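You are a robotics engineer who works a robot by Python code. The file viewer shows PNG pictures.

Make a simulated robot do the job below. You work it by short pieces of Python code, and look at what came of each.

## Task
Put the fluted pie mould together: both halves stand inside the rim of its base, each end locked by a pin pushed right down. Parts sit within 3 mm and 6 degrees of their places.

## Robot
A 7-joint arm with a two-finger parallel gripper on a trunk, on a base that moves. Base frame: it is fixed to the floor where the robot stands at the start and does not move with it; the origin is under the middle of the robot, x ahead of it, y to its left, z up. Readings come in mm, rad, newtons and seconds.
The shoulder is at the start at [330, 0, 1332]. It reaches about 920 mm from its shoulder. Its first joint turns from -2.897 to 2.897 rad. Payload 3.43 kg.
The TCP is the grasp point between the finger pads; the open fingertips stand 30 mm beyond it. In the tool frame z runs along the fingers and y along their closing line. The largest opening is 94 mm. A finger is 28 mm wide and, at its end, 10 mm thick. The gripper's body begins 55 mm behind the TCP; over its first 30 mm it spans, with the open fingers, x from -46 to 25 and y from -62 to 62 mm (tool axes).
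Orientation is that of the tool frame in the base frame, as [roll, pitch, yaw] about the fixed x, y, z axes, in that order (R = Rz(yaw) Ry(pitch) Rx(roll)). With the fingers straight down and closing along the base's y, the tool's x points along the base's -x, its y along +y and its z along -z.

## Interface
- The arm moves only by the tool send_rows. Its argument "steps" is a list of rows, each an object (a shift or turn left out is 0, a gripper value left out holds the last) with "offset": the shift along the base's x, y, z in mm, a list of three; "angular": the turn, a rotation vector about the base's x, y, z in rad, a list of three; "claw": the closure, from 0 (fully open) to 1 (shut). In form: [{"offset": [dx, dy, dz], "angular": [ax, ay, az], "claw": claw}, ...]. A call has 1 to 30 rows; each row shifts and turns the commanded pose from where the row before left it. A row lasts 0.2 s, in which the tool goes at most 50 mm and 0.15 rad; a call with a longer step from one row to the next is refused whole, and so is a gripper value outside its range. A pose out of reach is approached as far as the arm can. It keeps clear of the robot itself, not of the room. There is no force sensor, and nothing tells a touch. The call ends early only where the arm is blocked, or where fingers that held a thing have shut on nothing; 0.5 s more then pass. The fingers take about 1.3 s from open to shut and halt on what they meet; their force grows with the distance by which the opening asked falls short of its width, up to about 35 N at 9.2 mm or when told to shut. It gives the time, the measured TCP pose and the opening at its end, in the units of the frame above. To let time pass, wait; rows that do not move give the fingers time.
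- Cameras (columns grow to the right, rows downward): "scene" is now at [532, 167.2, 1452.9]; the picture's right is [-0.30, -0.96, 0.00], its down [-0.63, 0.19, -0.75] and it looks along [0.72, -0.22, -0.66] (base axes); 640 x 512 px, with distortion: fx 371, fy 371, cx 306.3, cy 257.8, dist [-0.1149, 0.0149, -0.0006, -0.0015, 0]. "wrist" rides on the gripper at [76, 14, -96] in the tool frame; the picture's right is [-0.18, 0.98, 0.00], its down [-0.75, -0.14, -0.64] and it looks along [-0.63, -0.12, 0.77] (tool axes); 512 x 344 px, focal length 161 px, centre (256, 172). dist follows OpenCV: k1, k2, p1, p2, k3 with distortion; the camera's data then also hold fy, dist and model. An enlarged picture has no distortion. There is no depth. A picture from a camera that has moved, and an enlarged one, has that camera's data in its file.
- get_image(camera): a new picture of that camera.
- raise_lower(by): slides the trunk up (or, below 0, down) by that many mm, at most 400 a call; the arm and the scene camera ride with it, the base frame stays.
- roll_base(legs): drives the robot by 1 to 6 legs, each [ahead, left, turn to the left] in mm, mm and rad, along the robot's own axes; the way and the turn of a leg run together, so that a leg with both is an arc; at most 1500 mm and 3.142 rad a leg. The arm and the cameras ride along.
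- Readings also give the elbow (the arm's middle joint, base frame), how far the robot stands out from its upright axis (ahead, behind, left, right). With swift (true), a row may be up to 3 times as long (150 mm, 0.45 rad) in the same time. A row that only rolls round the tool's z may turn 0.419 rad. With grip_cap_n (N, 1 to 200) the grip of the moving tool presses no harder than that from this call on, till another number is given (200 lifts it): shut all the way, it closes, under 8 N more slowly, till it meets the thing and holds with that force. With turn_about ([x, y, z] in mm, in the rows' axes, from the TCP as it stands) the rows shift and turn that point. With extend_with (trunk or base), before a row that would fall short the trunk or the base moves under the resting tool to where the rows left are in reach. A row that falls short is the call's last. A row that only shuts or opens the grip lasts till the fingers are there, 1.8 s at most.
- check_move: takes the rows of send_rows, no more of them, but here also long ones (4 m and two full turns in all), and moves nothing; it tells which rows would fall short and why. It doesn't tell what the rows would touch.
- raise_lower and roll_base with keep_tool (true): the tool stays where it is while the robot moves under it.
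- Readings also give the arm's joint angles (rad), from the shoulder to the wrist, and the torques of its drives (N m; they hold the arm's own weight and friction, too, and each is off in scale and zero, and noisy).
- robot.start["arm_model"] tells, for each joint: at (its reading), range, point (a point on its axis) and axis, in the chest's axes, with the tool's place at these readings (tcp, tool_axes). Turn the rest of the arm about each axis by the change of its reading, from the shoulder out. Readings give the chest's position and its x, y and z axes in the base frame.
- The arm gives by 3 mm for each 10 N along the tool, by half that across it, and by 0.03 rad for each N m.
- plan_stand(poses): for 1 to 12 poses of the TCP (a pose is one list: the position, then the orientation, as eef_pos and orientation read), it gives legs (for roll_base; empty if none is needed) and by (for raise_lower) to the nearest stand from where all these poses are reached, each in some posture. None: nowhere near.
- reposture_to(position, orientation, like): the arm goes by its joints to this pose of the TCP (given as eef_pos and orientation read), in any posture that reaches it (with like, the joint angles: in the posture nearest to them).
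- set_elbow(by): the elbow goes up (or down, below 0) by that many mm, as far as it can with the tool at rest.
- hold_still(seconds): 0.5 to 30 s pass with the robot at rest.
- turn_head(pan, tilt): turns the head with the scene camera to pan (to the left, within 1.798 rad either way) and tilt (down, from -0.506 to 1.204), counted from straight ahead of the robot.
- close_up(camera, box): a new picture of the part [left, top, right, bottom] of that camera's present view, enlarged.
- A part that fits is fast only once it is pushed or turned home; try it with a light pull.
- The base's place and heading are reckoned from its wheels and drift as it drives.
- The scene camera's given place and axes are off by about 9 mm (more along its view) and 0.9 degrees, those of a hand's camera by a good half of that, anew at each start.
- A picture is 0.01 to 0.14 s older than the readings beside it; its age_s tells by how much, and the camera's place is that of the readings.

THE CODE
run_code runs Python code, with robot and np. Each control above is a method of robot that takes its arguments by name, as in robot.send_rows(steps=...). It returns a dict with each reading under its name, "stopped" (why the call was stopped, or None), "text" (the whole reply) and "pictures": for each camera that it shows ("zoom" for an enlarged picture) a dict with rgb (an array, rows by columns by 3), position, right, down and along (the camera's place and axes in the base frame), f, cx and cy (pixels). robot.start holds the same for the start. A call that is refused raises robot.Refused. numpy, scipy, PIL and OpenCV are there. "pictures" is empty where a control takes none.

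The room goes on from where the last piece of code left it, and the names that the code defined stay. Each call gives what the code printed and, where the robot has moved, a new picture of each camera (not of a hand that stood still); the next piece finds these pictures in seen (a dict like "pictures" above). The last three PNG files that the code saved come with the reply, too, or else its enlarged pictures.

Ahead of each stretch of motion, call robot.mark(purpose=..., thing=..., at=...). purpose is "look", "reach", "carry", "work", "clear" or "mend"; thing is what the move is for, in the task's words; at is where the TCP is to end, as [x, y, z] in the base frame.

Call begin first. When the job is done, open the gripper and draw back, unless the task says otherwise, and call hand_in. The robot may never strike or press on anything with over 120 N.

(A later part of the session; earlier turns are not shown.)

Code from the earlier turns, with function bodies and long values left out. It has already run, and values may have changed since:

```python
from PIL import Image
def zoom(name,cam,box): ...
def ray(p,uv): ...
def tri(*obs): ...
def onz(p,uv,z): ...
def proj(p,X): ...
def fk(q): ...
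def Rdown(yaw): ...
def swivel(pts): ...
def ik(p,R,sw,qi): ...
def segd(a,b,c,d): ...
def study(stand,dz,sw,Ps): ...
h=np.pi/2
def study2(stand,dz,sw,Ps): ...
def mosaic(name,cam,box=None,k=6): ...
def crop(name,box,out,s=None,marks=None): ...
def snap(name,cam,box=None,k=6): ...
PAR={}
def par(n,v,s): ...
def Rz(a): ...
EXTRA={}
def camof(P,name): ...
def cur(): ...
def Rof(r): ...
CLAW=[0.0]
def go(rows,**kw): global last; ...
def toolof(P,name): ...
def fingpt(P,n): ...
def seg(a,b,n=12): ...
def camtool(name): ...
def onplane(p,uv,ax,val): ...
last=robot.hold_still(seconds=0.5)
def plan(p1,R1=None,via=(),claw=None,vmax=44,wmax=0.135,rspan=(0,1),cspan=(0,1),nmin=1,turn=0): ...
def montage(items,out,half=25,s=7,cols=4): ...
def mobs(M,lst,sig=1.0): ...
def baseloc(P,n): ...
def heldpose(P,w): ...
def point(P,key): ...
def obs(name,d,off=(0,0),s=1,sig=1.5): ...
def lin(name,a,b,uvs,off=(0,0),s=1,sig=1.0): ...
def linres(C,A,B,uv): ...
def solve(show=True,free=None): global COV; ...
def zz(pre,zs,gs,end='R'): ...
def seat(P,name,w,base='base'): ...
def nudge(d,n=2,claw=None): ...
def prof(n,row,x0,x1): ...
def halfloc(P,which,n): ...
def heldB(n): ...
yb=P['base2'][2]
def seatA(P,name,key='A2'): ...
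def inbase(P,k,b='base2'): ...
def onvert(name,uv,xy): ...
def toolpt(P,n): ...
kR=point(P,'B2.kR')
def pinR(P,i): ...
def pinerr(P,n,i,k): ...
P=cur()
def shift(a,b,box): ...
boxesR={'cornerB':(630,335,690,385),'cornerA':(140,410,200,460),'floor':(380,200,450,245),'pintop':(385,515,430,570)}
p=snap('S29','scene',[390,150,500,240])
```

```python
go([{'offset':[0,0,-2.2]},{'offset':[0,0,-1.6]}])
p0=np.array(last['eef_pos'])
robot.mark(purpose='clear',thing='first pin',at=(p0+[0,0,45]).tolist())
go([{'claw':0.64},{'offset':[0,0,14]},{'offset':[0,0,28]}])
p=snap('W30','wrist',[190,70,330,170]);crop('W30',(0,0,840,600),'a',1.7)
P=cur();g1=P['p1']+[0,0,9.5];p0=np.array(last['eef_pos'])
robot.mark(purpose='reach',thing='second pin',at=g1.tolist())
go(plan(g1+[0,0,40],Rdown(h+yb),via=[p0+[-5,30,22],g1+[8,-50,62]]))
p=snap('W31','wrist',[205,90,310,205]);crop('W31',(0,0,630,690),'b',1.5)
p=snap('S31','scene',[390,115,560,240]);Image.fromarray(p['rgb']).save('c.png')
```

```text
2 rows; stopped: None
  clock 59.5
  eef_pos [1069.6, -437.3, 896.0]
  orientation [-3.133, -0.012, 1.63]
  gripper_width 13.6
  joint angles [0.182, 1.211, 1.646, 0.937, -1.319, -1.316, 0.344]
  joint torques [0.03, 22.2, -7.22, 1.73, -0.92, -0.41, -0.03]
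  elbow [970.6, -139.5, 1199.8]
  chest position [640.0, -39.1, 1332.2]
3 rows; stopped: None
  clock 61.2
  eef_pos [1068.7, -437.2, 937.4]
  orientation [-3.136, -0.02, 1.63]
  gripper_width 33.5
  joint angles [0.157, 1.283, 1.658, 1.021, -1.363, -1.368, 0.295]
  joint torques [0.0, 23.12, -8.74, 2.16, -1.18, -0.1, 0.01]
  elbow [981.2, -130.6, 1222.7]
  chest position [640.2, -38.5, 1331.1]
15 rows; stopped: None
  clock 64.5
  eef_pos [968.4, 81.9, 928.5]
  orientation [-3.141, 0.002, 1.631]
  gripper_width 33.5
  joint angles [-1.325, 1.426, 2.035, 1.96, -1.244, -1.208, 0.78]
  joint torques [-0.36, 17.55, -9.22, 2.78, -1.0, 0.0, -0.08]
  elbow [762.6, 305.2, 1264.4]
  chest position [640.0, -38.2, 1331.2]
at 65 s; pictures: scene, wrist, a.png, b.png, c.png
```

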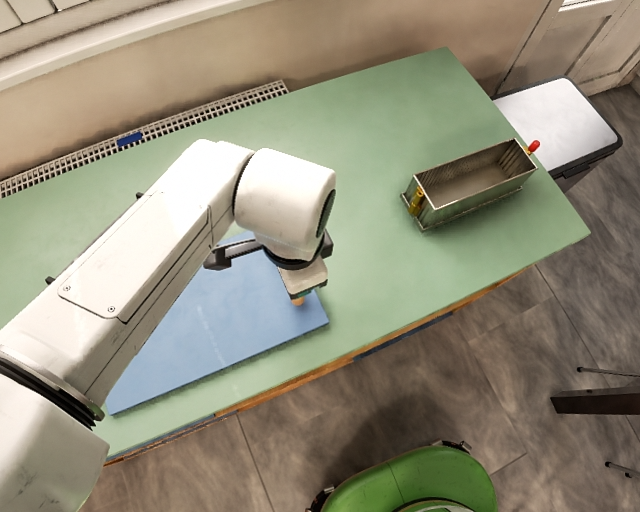

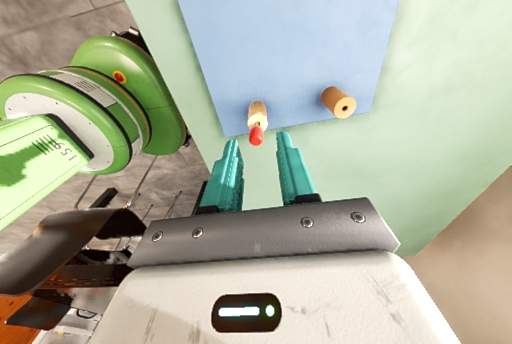

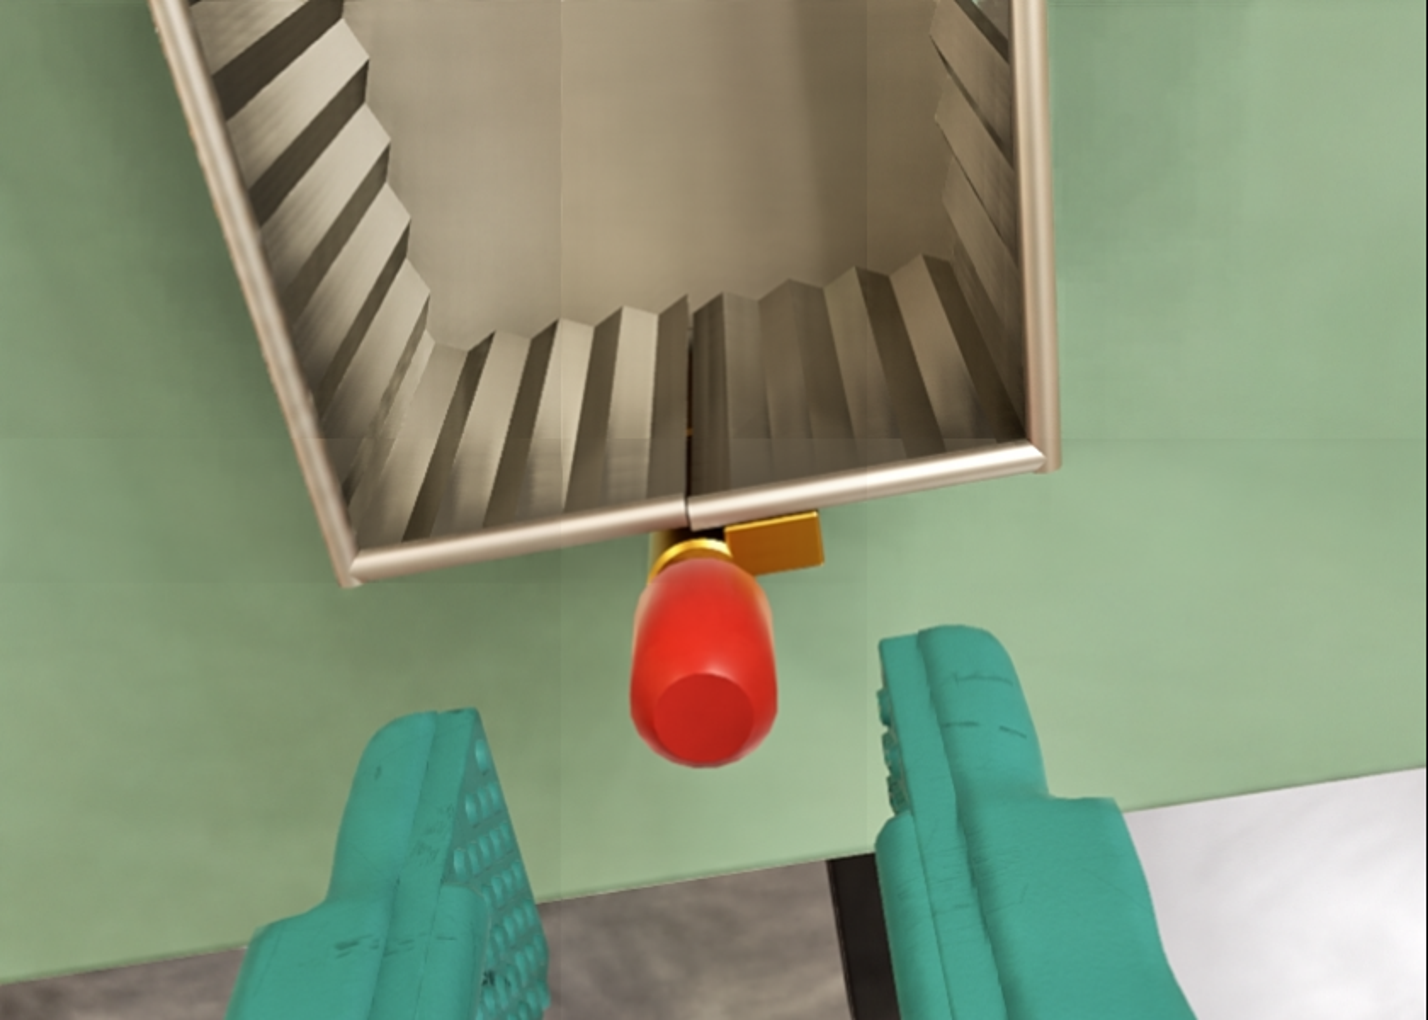

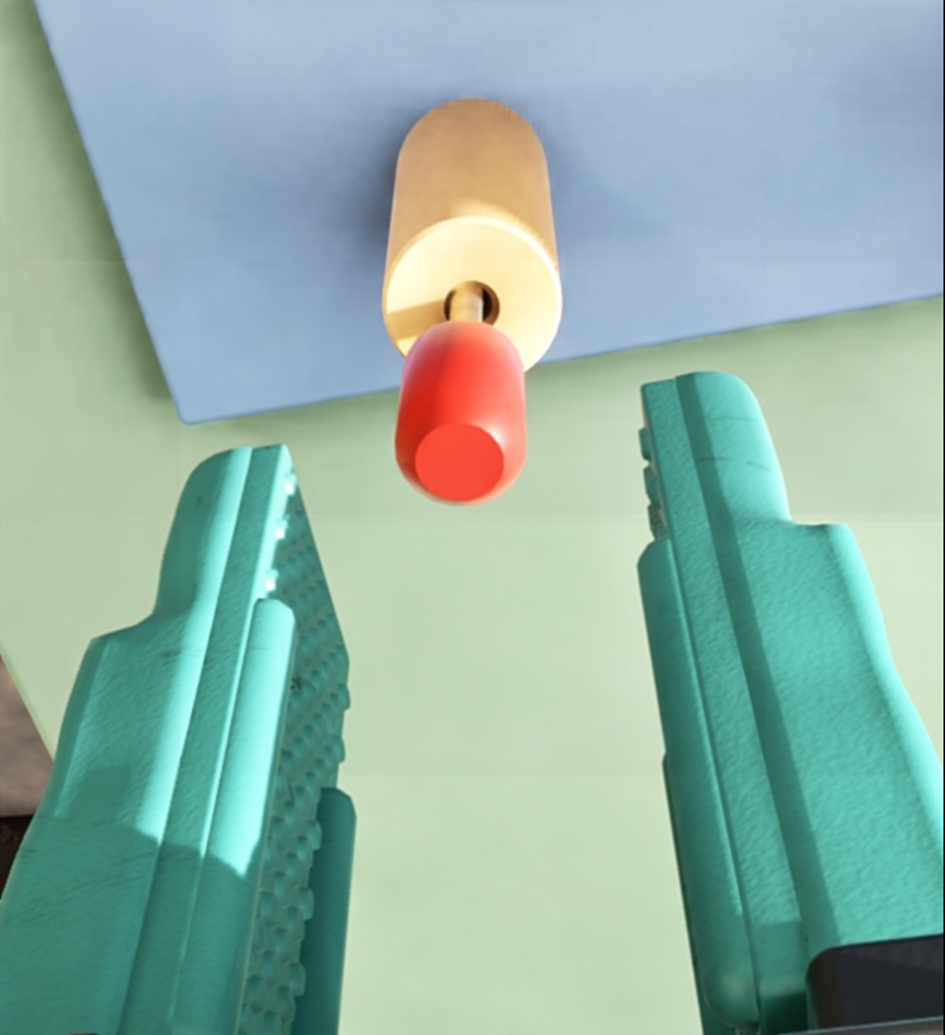

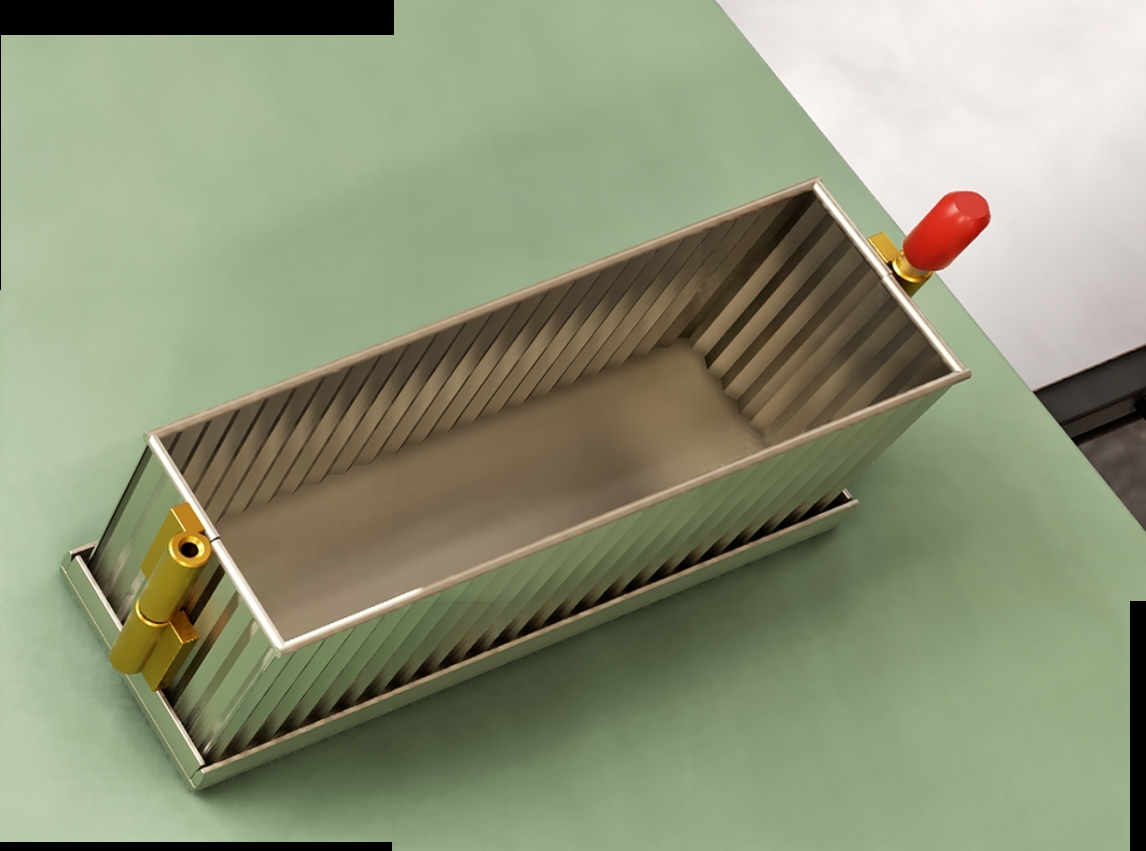

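```python
par('p1b',PAR['p1'][0].copy(),np.array([3,3,.3]));par('A3',PAR['A2'][0].copy(),np.array([2,2,.01]));par('B3',PAR['B2'][0].copy(),np.array([2,2,.01]))
EXTRA['Q']=lambda P,n:np.r_[P['p1b'][:2],P['p1'][2]]
obs('W31',{'Q.p':(460,461),'h1':(471,306)},(0,0),1.5,1)
obs('S31',{'B3.cL':(153,437),'B3.cR':(816,184),'B3.kL':(189,549),'A3.cR':(283,648),'A3.cL':(962,376),'base2.tfL':(72,552),'base2.tnL':(203,772),'base2.tnR':(857,501)})
obs('W30',{'B3.cR':(1042,456),'A3.cL':(351,571),'B3.g7R':(723,292),'B3.g5R':(790,279),'B3.g3R':(857,266),'B3.g1R':(924,254),'A3.z2L':(430,292),'A3.z4L':(411,219),'A3.z6L':(390,143)},(0,0),1.7,1.2)
solve(show=['p1b','p1','h1','A3','B3','base2','nW31'])
P=cur();t,R=toolof(P,'W31');print(t,point(P,'B3.kL'),point(P,'A3.kR'))
```

```text
p1 [968.1506, 79.8378, 881.7366] +- [0.327, 0.345, 0.878]
base2 [1062.1984, -310.1558, 0.0582] +- [0.381, 0.431, 0.001]
h1 [967.0425, 80.5786, 840.6835] +- [0.382, 0.4, 0.926]
p1b [965.7131, 80.5671, 881.7839] +- [0.439, 0.524, 0.3]
A3 [1061.8523, -309.2239, 3.1966] +- [0.485, 0.523, 0.003]
B3 [1062.0141, -309.4754, 0.0543] +- [0.468, 0.511, 0.002]
nW31 [0.5252, -0.2002, 0.0388, -0.0001, -0.0002, 0.0001] 
rms 0.6032596921367265 0.6411600308082757
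  big ('S2', 'base.ofL') [-0.15 -2.54]
[968.46  82.18 929.4 ] [1055.11 -182.41  862.67] [1054.86 -182.16  828.49]
at 65 s; pictures: none, as the robot has not moved
```

```python
g1=np.array([966.7,80.6,891.2]);tgt=np.array(last['eef_pos'])+g1-t
robot.mark(purpose='reach',thing='second pin',at=tgt.tolist())
go(plan(tgt,None,claw=0.72,vmax=20))
p=snap('W32','wrist',[205,90,310,205]);crop('W32',(0,0,630,690),'a',1.5);print(g1-toolof(P,'W32')[0])
```

```text
2 rows; stopped: None
  clock 65.4
  eef_pos [966.3, 78.7, 892.0]
  orientation [-3.141, 0.002, 1.631]
  gripper_width 26.4
  joint angles [-1.311, 1.365, 2.084, 1.906, -1.182, -1.175, 0.784]
  joint torques [-0.62, 17.54, -8.29, 2.86, -0.94, -0.04, -0.07]
  elbow [765.0, 300.6, 1236.7]
  chest position [640.0, -38.2, 1331.2]
[0.01 1.93 0.13]
at 65 s; pictures: scene, wrist, a.png
```

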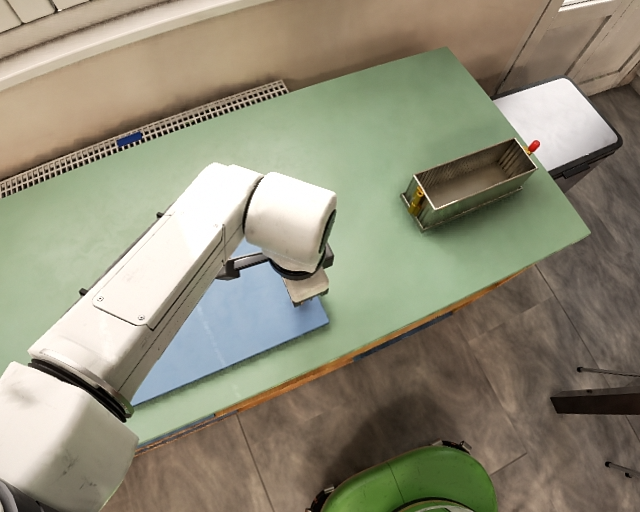

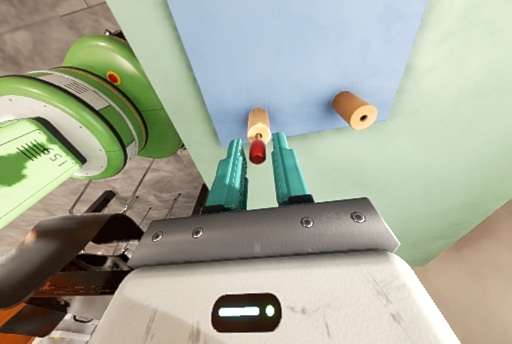

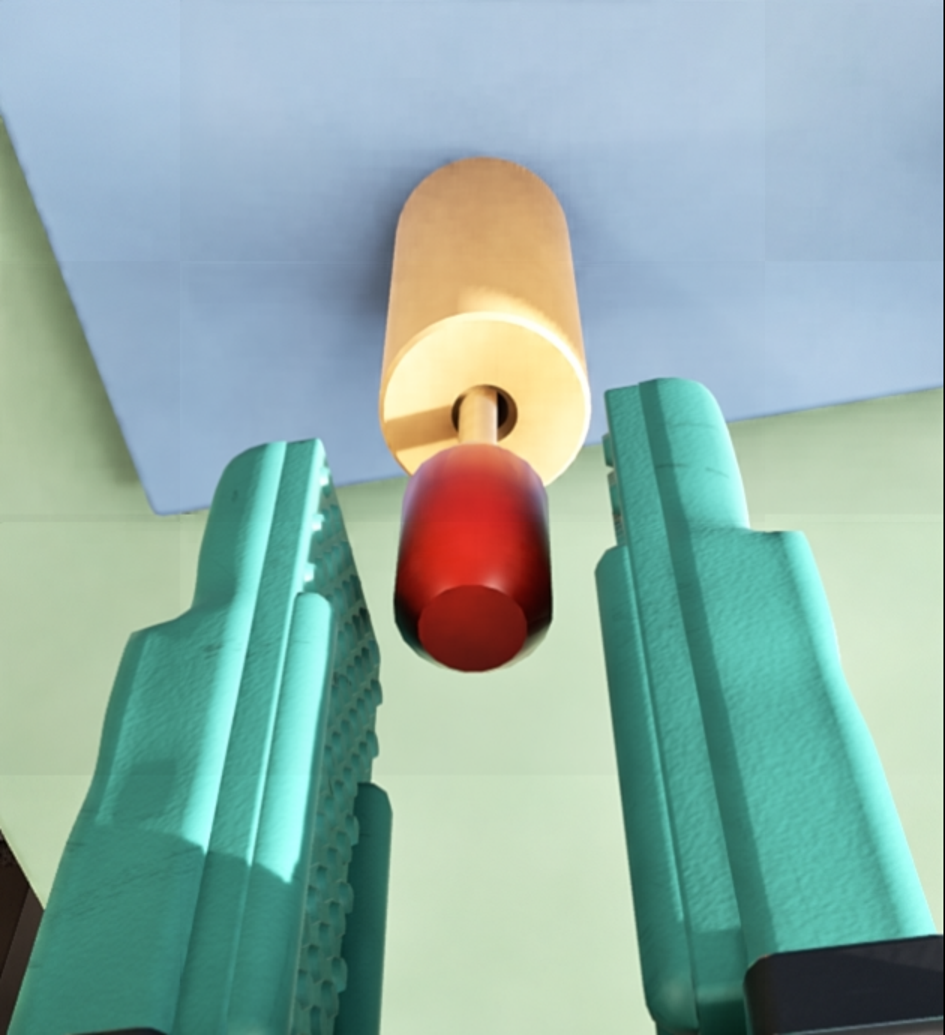

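```python
Ct=camtool('W32');print(onz(Ct,np.array([473,628])/1.5,9.5),onz(Ct,np.array([485,412])/1.5,50.5))
go([{'offset':[0.1,1.7,0],'claw':0.8},{'claw':1.0}])
p=snap('W33','wrist',[205,90,310,205])
assert 10<last['gripper_width']<20
kL=point(P,'B3.kL')
robot.mark(purpose='carry',thing='second pin',at=(kL+[0,0,109]).tolist())
p0=np.array(last['eef_pos']);go(plan(p0+[0,0,80],vmax=24))
p=snap('W34','wrist',[205,90,310,205]);crop('W34',(0,0,630,690),'b',1.5)
p=snap('S34','scene',[240,240,346,325]);crop('S34',(150,50,550,500),'c',2)
```

```text
[ 2.82 -0.68  9.5 ] [ 2.63  0.78 50.5 ]
2 rows; stopped: None
  clock 66.3
  eef_pos [966.6, 80.4, 892.8]
  orientation [-3.141, 0.002, 1.631]
  gripper_width 13.5
  joint angles [-1.316, 1.367, 2.084, 1.902, -1.185, -1.171, 0.791]
  joint torques [0.32, 16.84, -8.57, 2.84, -1.0, 0.02, -0.04]
  elbow [763.4, 300.5, 1238.8]
  chest position [640.1, -38.2, 1331.2]
6 rows; stopped: None
  clock 68.0
  eef_pos [966.7, 79.2, 973.4]
  orientation [-3.141, 0.002, 1.631]
  gripper_width 13.4
  joint angles [-1.363, 1.443, 1.927, 2.033, -1.292, -1.314, 0.78]
  joint torques [0.34, 16.42, -8.42, 2.2, -0.94, 0.1, -0.08]
  elbow [751.4, 313.3, 1272.0]
  chest position [640.1, -38.2, 1331.0]
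at 68 s; pictures: scene, wrist, b.png, c.png
```

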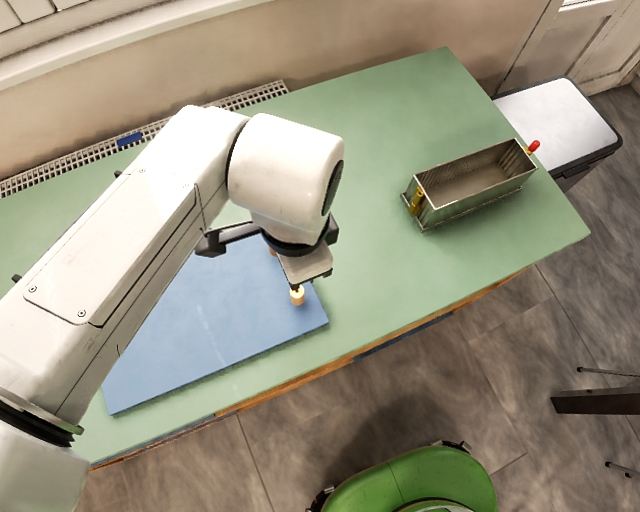

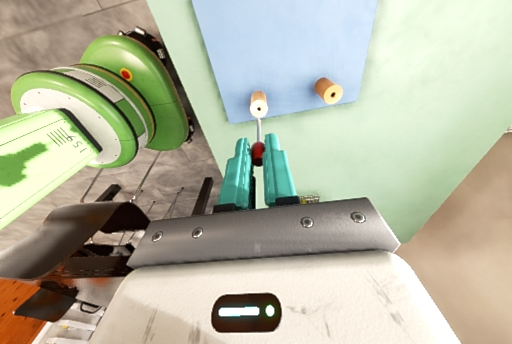

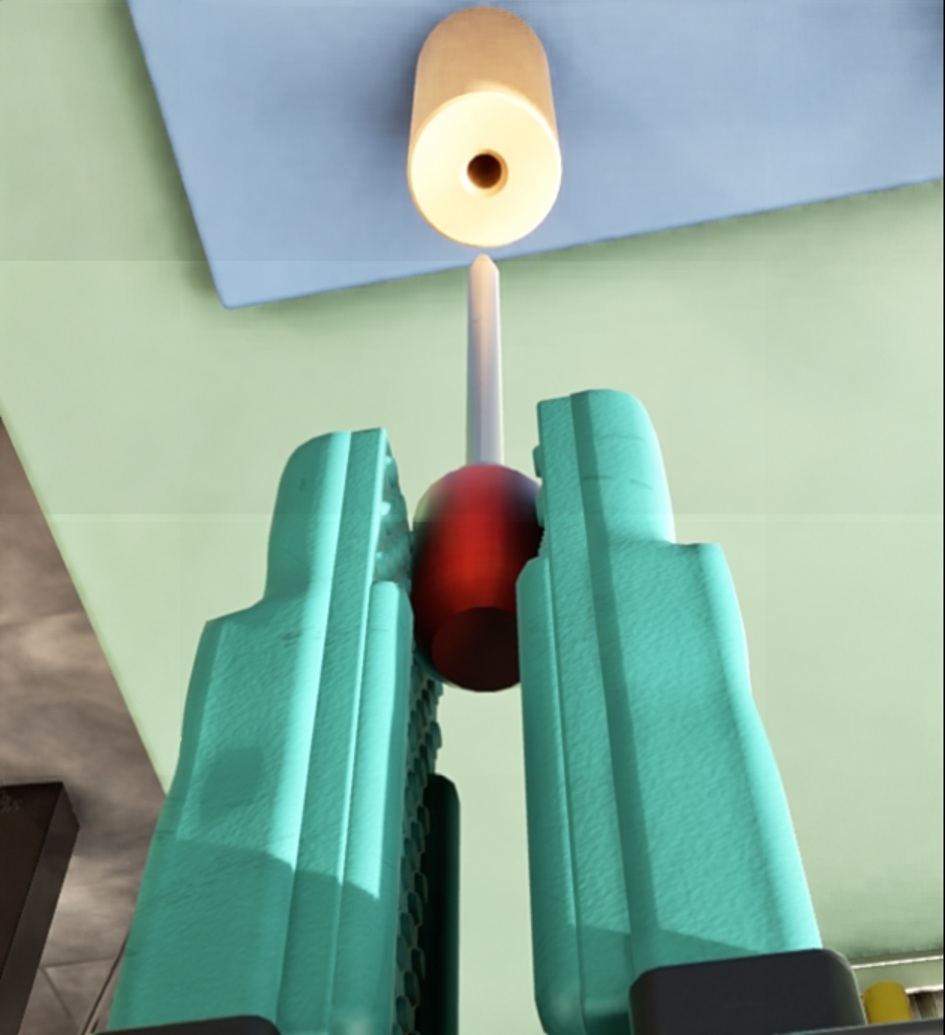

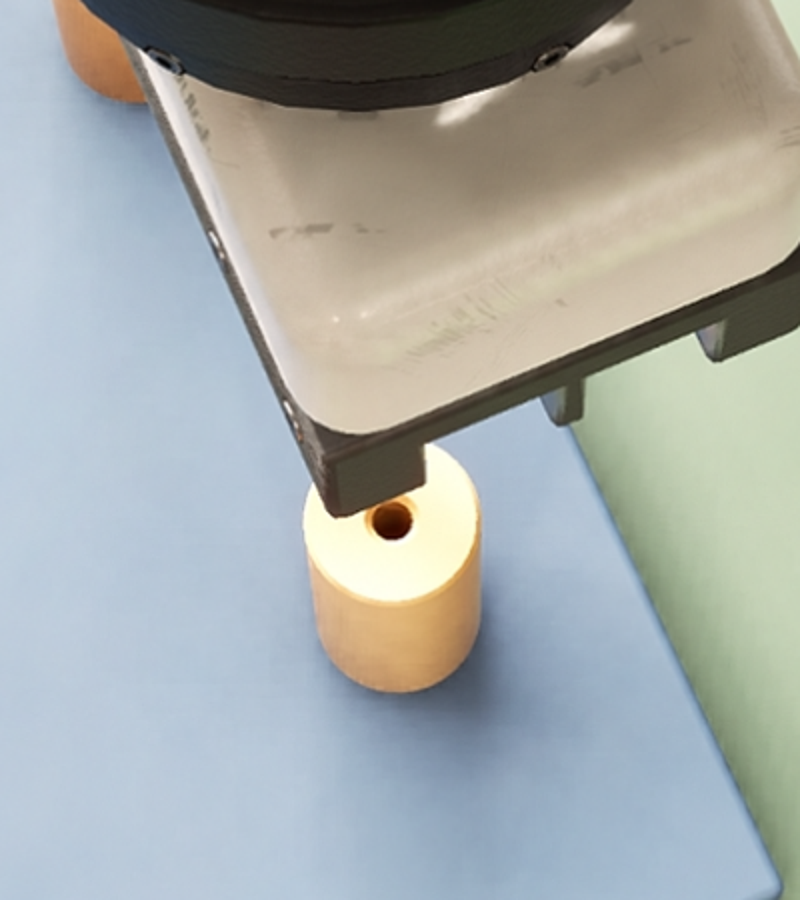

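```python
dzg=toolof(P,'W33')[0][2]-toolof(P,'W21')[0][2];print(dzg)
Ct=camtool('W34');zt1=P['top2'][2]+float(np.clip(dzg,0,1.5))
top1=onz(Ct,np.array([486.5,649.5])/1.5-.5,zt1);tip1=onz(Ct,np.array([484.5,257.5])/1.5-.5,zt1+91.5);print(top1,tip1)
par('tip1',tip1,np.array([2,1,.8]));par('top1',top1,np.array([2,1,.5]))
obs('W34',{'T.W34_tip1':(484,257),'h1':(484,172),'T.W34_top1':(486,649)},(0,0),1.5,1)
P=cur();Rp=pinR(P,'1');hov=kL+[0,0,9]-Rp@P['tip1'];p0=np.array(last['eef_pos']);print(hov)
robot.mark(purpose='carry',thing='second pin',at=hov.tolist())
go(plan(hov,Rp,via=[hov+[-15,45,26]]))
p=snap('W35','wrist',[190,70,330,170]);crop('W35',(0,0,840,600),'a',1.7)
```

```text
1.7700675600320892
[-0.51 -0.08 10.61] [ -0.34   0.58 102.11]
[1055.24 -181.87  973.78]
9 rows; stopped: None
  clock 70.1
  eef_pos [1054.9, -183.0, 973.3]
  orientation [-3.132, 0.005, 1.629]
  gripper_width 13.4
  joint angles [-0.595, 1.299, 1.735, 1.721, -1.286, -1.454, 0.346]
  joint torques [-0.8, 18.26, -9.9, 2.94, -1.02, 0.04, -0.07]
  elbow [953.8, 128.4, 1228.8]
  chest position [640.1, -38.4, 1330.9]
at 70 s; pictures: scene, wrist, a.png
```

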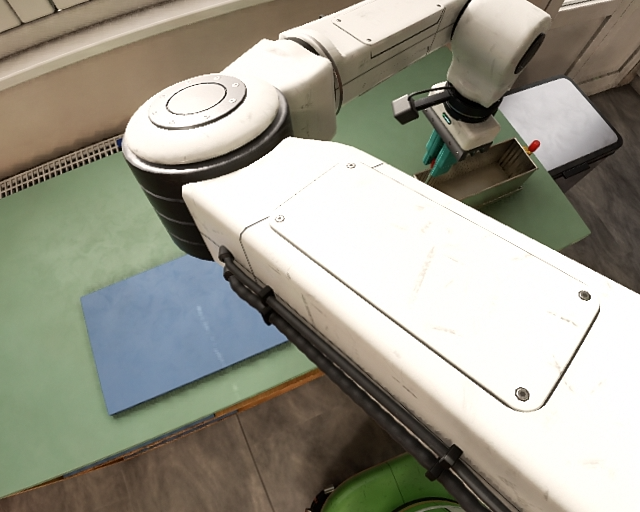

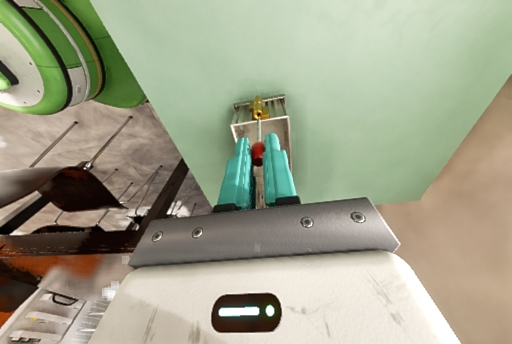

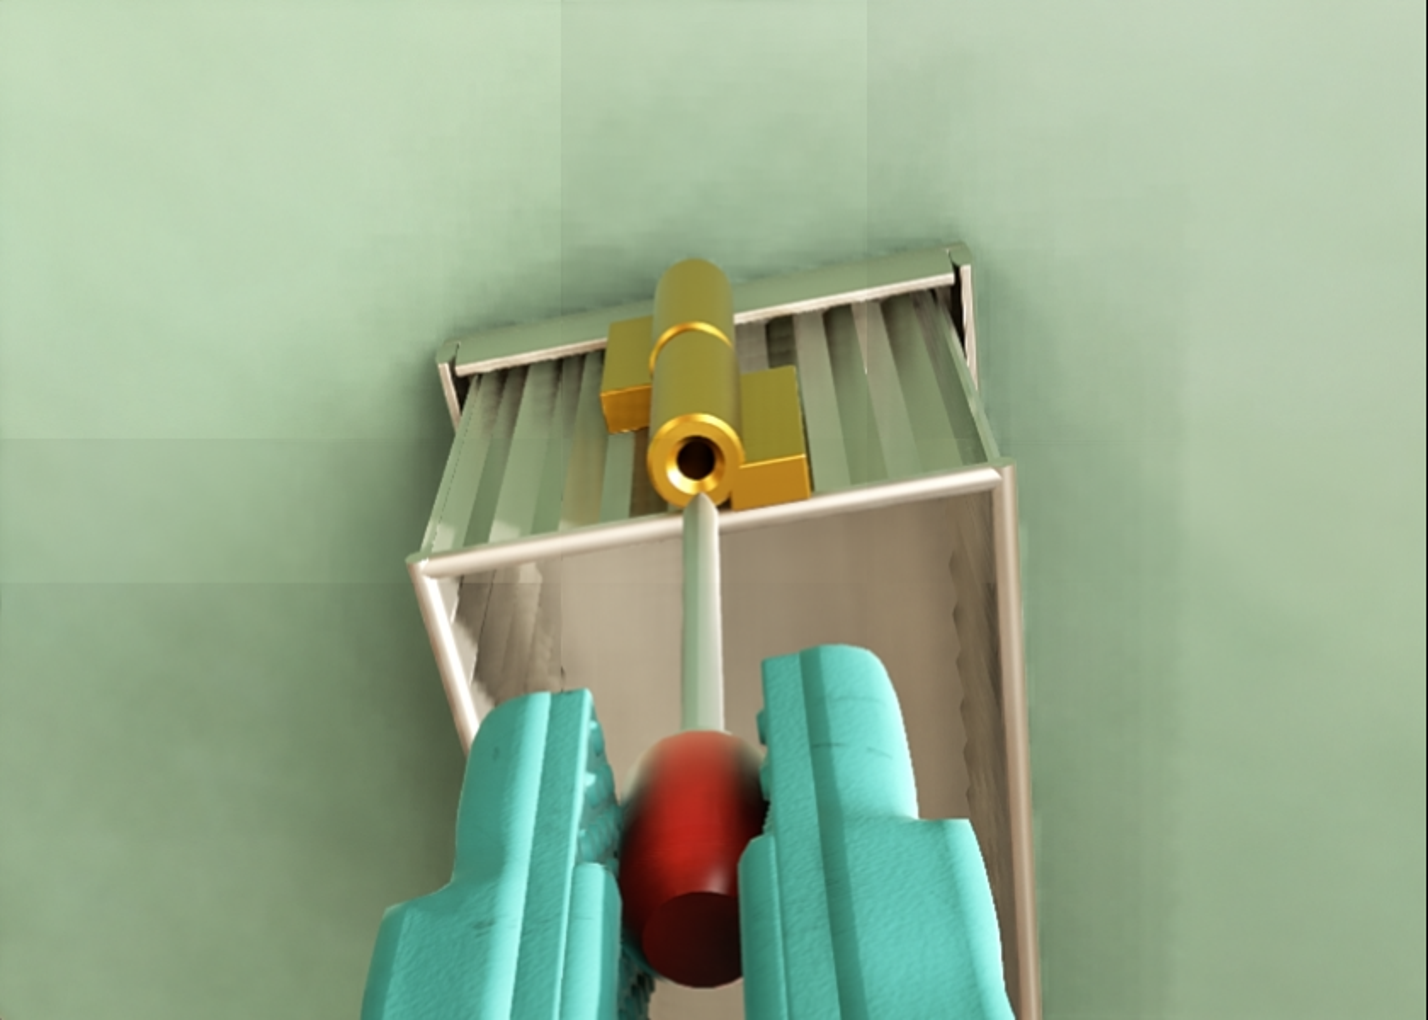

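```python
obs('W35',{'B3.kL':(696,463),'B3.cL':(1003,475),'A3.cR':(420,569),'T.W35_tip1':(702,495),'base2.tfL':(966,265),'base2.tnL':(443,363),'base2.sfL':(953,278),'base2.snL':(457,370)},(0,0),1.7,1.2)
solve(show=['tip1','top1','B3','A3','base2','nW35'])
P=cur();e=pinerr(P,'W35','1','B3.kL');print(np.round(e,4).tolist(),np.round(np.std([pinerr(Q,'W35','1','B3.kL') for Q in COV],0),4).tolist())
assert np.hypot(e[0],e[1])<3
robot.mark(purpose='work',thing='second pin',at=[float(kL[0]),float(kL[1]),901.])
go([{'offset':[e[0],e[1],-3]}]+nudge([0,0,e[2]+3-8],3))
p=snap('W36','wrist',[190,70,330,170]);crop('W36',(0,0,840,600),'a',1.7)
print(np.round(pinerr(P,'W36','1','B3.kL'),4).tolist())
```

```text
base2 [1062.1263, -310.1629, 0.0583] +- [0.363, 0.417, 0.001]
A3 [1061.6435, -309.2132, 3.1978] +- [0.404, 0.455, 0.002]
B3 [1061.9655, -309.5542, 0.0542] +- [0.39, 0.445, 0.002]
tip1 [-0.376, 0.6054, 102.1066] +- [0.476, 0.191, 0.79]
top1 [-0.533, -0.0739, 10.6066] +- [0.647, 0.18, 0.492]
nW35 [0.5831, -0.1699, -0.2008, -0.0002, -0.0004, 0.0002] 
rms 0.5966196661938807 0.6418823239699384
  big ('S2', 'base.ofL') [-0.17 -2.6 ]
[-0.6144, 1.0365, -8.2159, 0.0053, -0.0031, 0.0] [0.2148, 0.5134, 1.2039, 0.0071, 0.0028, 0.0]
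4 rows; stopped: None
  clock 71.2
  eef_pos [1056.6, -181.2, 957.5]
  orientation [-3.13, 0.005, 1.629]
  gripper_width 13.4
  joint angles [-0.597, 1.292, 1.77, 1.703, -1.274, -1.417, 0.353]
  joint torques [-0.85, 19.17, -9.77, 2.31, -0.93, -0.12, 0.0]
  elbow [954.8, 131.7, 1219.6]
  chest position [640.1, -38.3, 1331.0]
[0.716, -1.0526, 8.0334, 0.0048, -0.0023, 0.0]
at 71 s; pictures: scene, wrist, a.png
```

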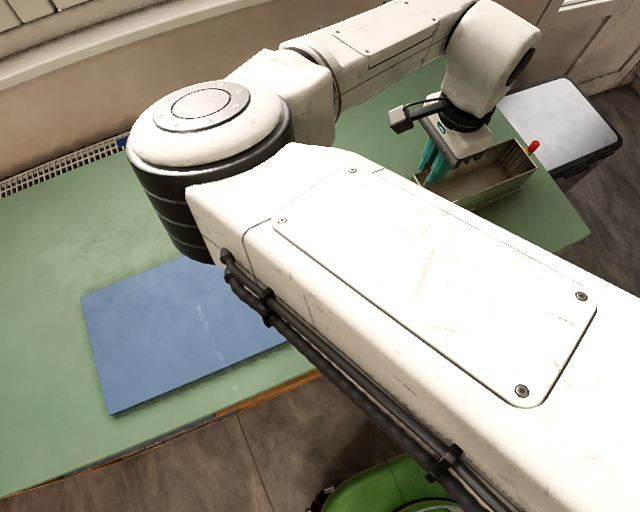

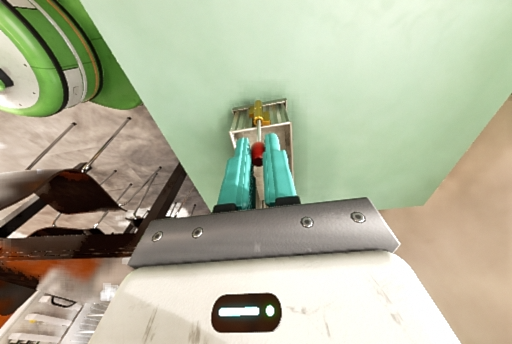

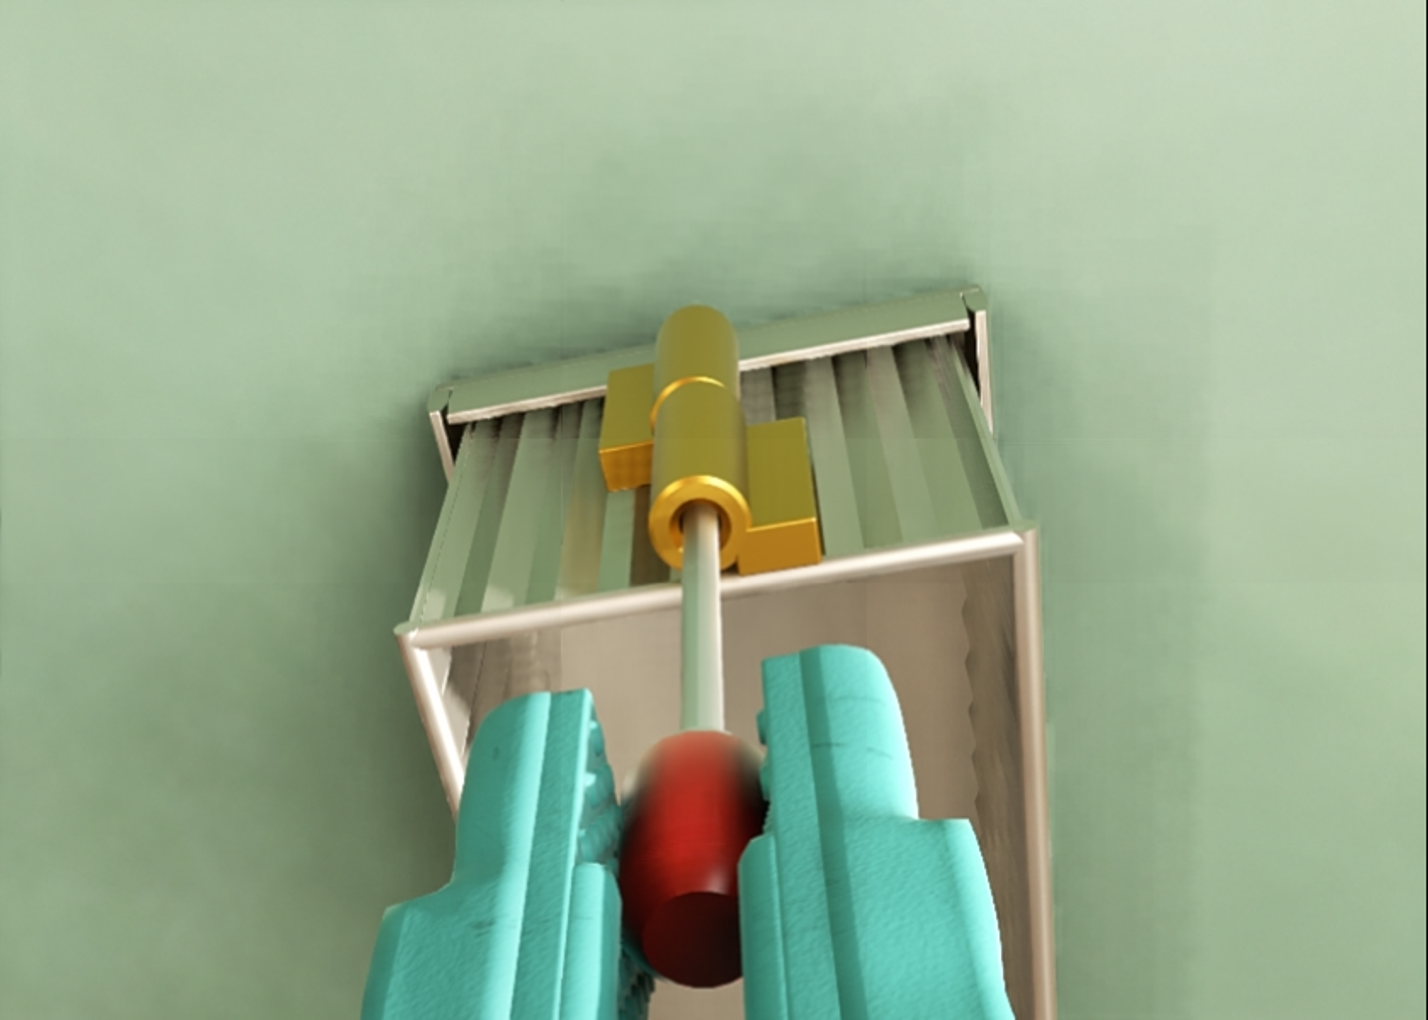

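```python
dz=[-6,-9,-9,-9,-9,-8,-6,-3.5,-2.5]
go([{'offset':[0,0,z_]} for z_ in dz])
p=snap('W37','wrist',[190,70,330,170]);crop('W37',(0,0,840,600),'a',1.7)
print(np.round(pinerr(P,'W37','1','B3.kL'),4).tolist())
p=snap('S37','scene',[390,115,560,240]);Image.fromarray(p['rgb']).save('c.png')
```

```text
9 rows; stopped: None
  clock 73.2
  eef_pos [1054.8, -180.6, 900.3]
  orientation [-3.128, 0.008, 1.632]
  gripper_width 13.4
  joint angles [-0.586, 1.201, 1.822, 1.614, -1.196, -1.353, 0.394]
  joint torques [-0.25, 15.09, -5.75, 0.44, 0.16, 0.38, -0.01]
  elbow [944.4, 121.4, 1188.1]
  chest position [638.4, -39.3, 1332.4]
[0.551, -1.1241, 64.0354, 0.0059, -0.0034, 0.0]
at 73 s; pictures: scene, wrist, a.png, c.png
```

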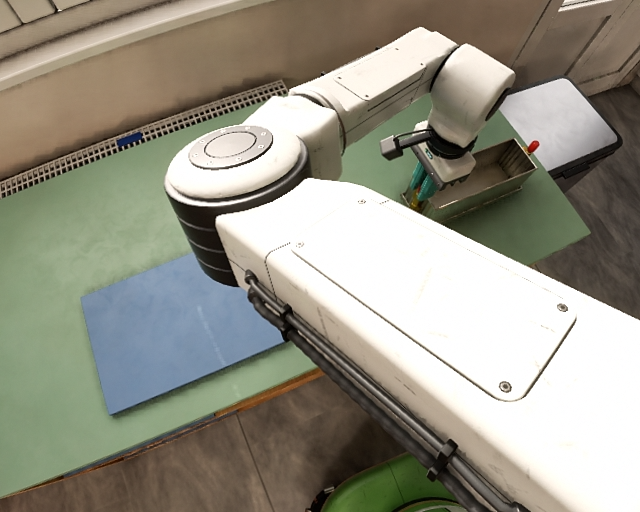

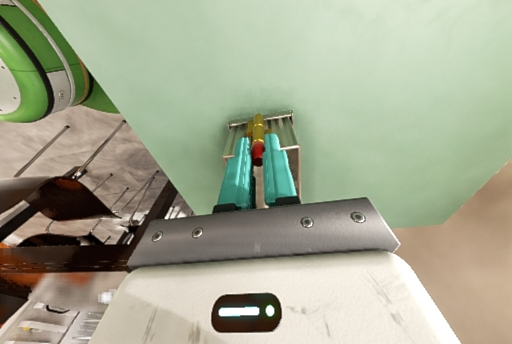

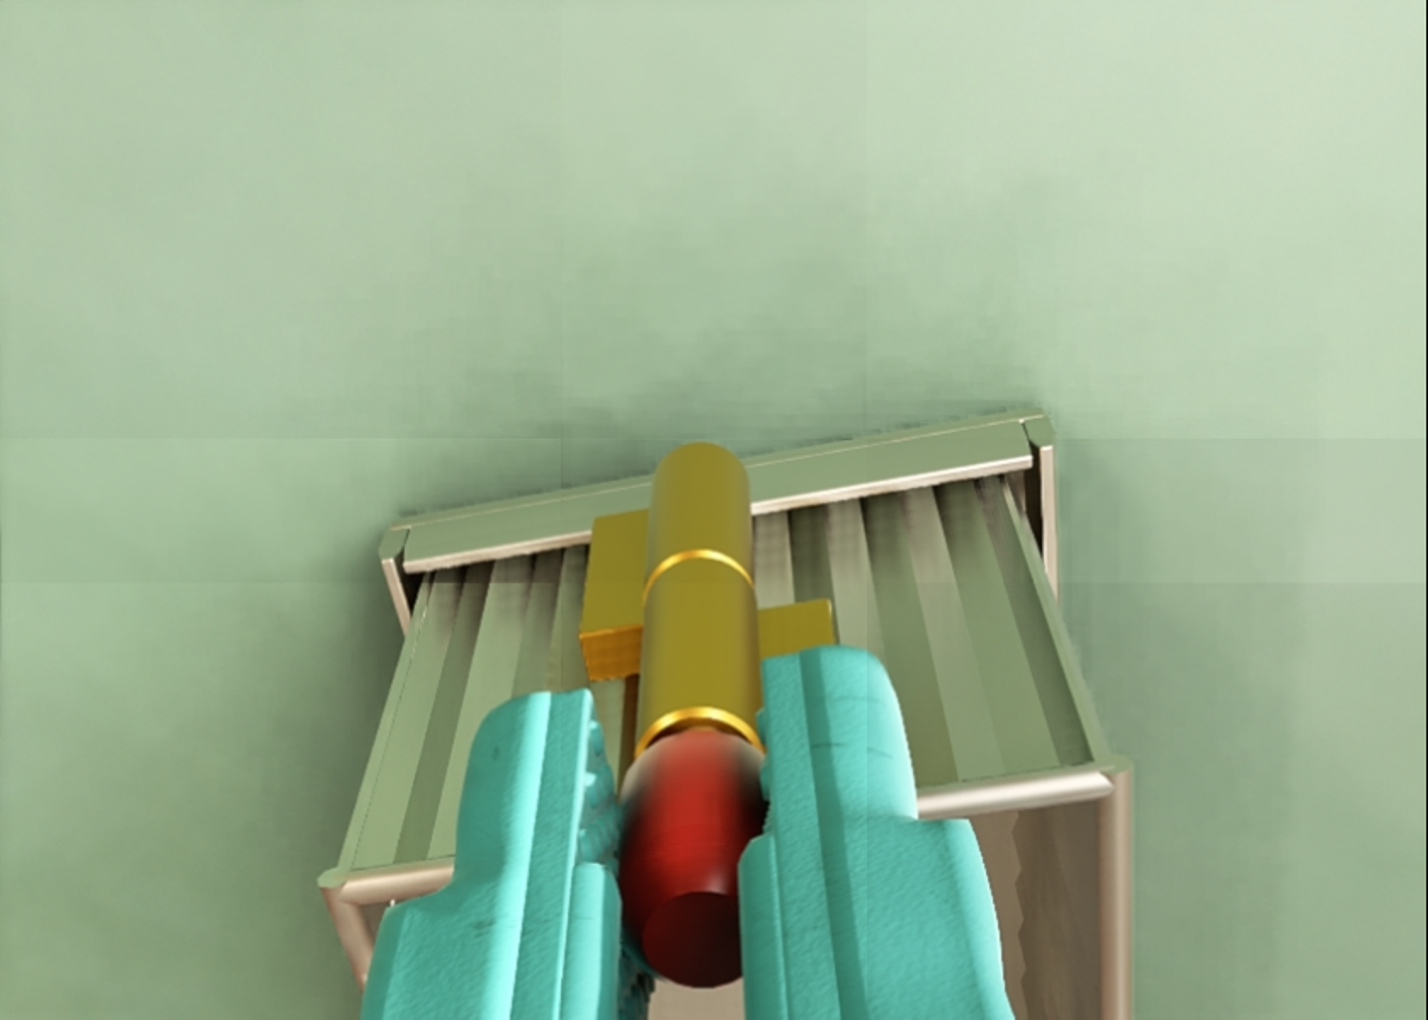

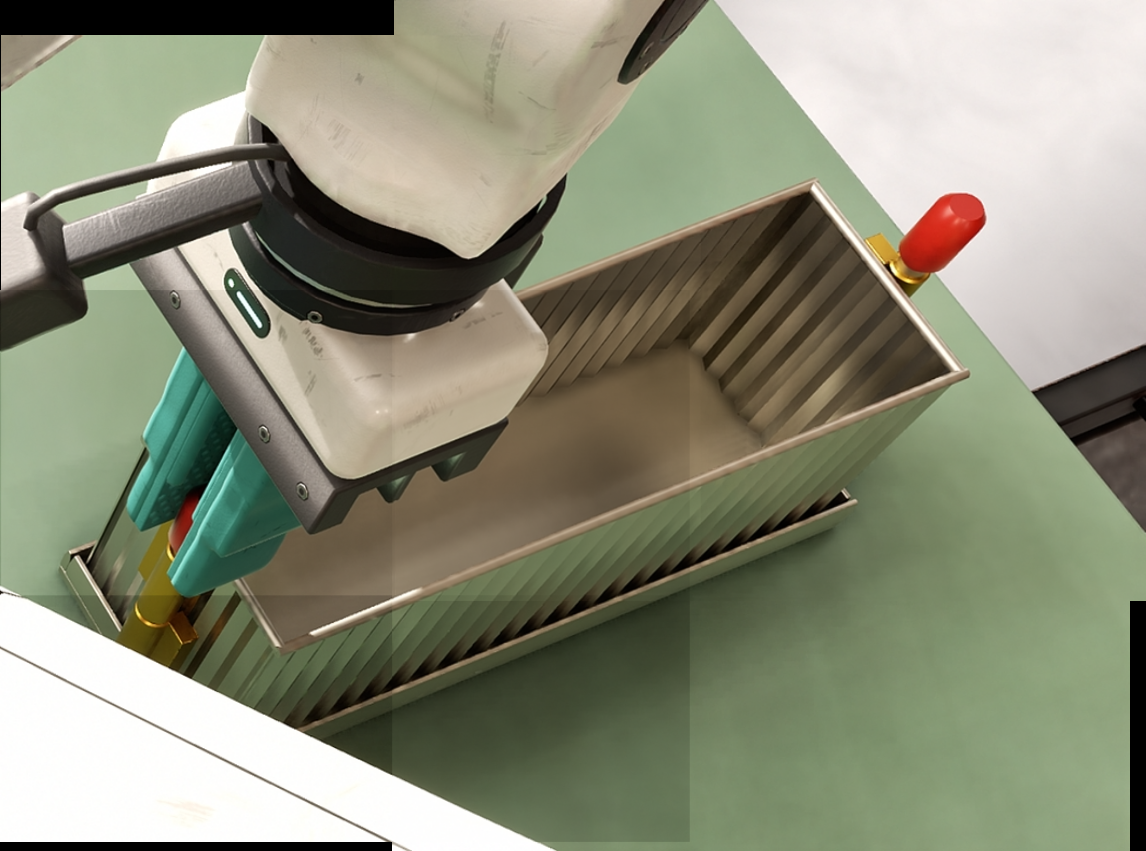

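```python
p0=np.array(last['eef_pos']);end=np.array([1020,-30,1020.])
robot.mark(purpose='clear',thing='second pin',at=end.tolist())
keep=last;last=dict(last);last['eef_pos']=(p0+[0,0,0]).tolist();CLAW[0]=0.64
rows=plan(end,None,via=[p0+[0,0,70],p0+[-5,20,120]],claw=0.0);last=keep
go([{'offset':[0,0,4.2]},{'claw':0.64}]+rows)
p=snap('S38','scene',[390,115,560,240]);Image.fromarray(p['rgb']).save('a.png')
p=snap('W38','wrist',[225,115,330,205]);crop('W38',(0,0,630,540),'b',2)
crop('S38',(80,440,320,720),'c',3.5)
```

```text
10 rows; stopped: None
  clock 76.1
  eef_pos [1019.6, -30.4, 1017.4]
  orientation [-3.133, 0.004, 1.629]
  gripper_width 92.0
  joint angles [-1.031, 1.414, 1.761, 1.97, -1.36, -1.463, 0.545]
  joint torques [-0.19, 17.44, -9.03, 1.6, -1.06, -0.1, 0.0]
  elbow [860.7, 254.1, 1265.8]
  chest position [639.3, -40.0, 1331.0]
at 76 s; pictures: scene, wrist, a.png, b.png, c.png
```

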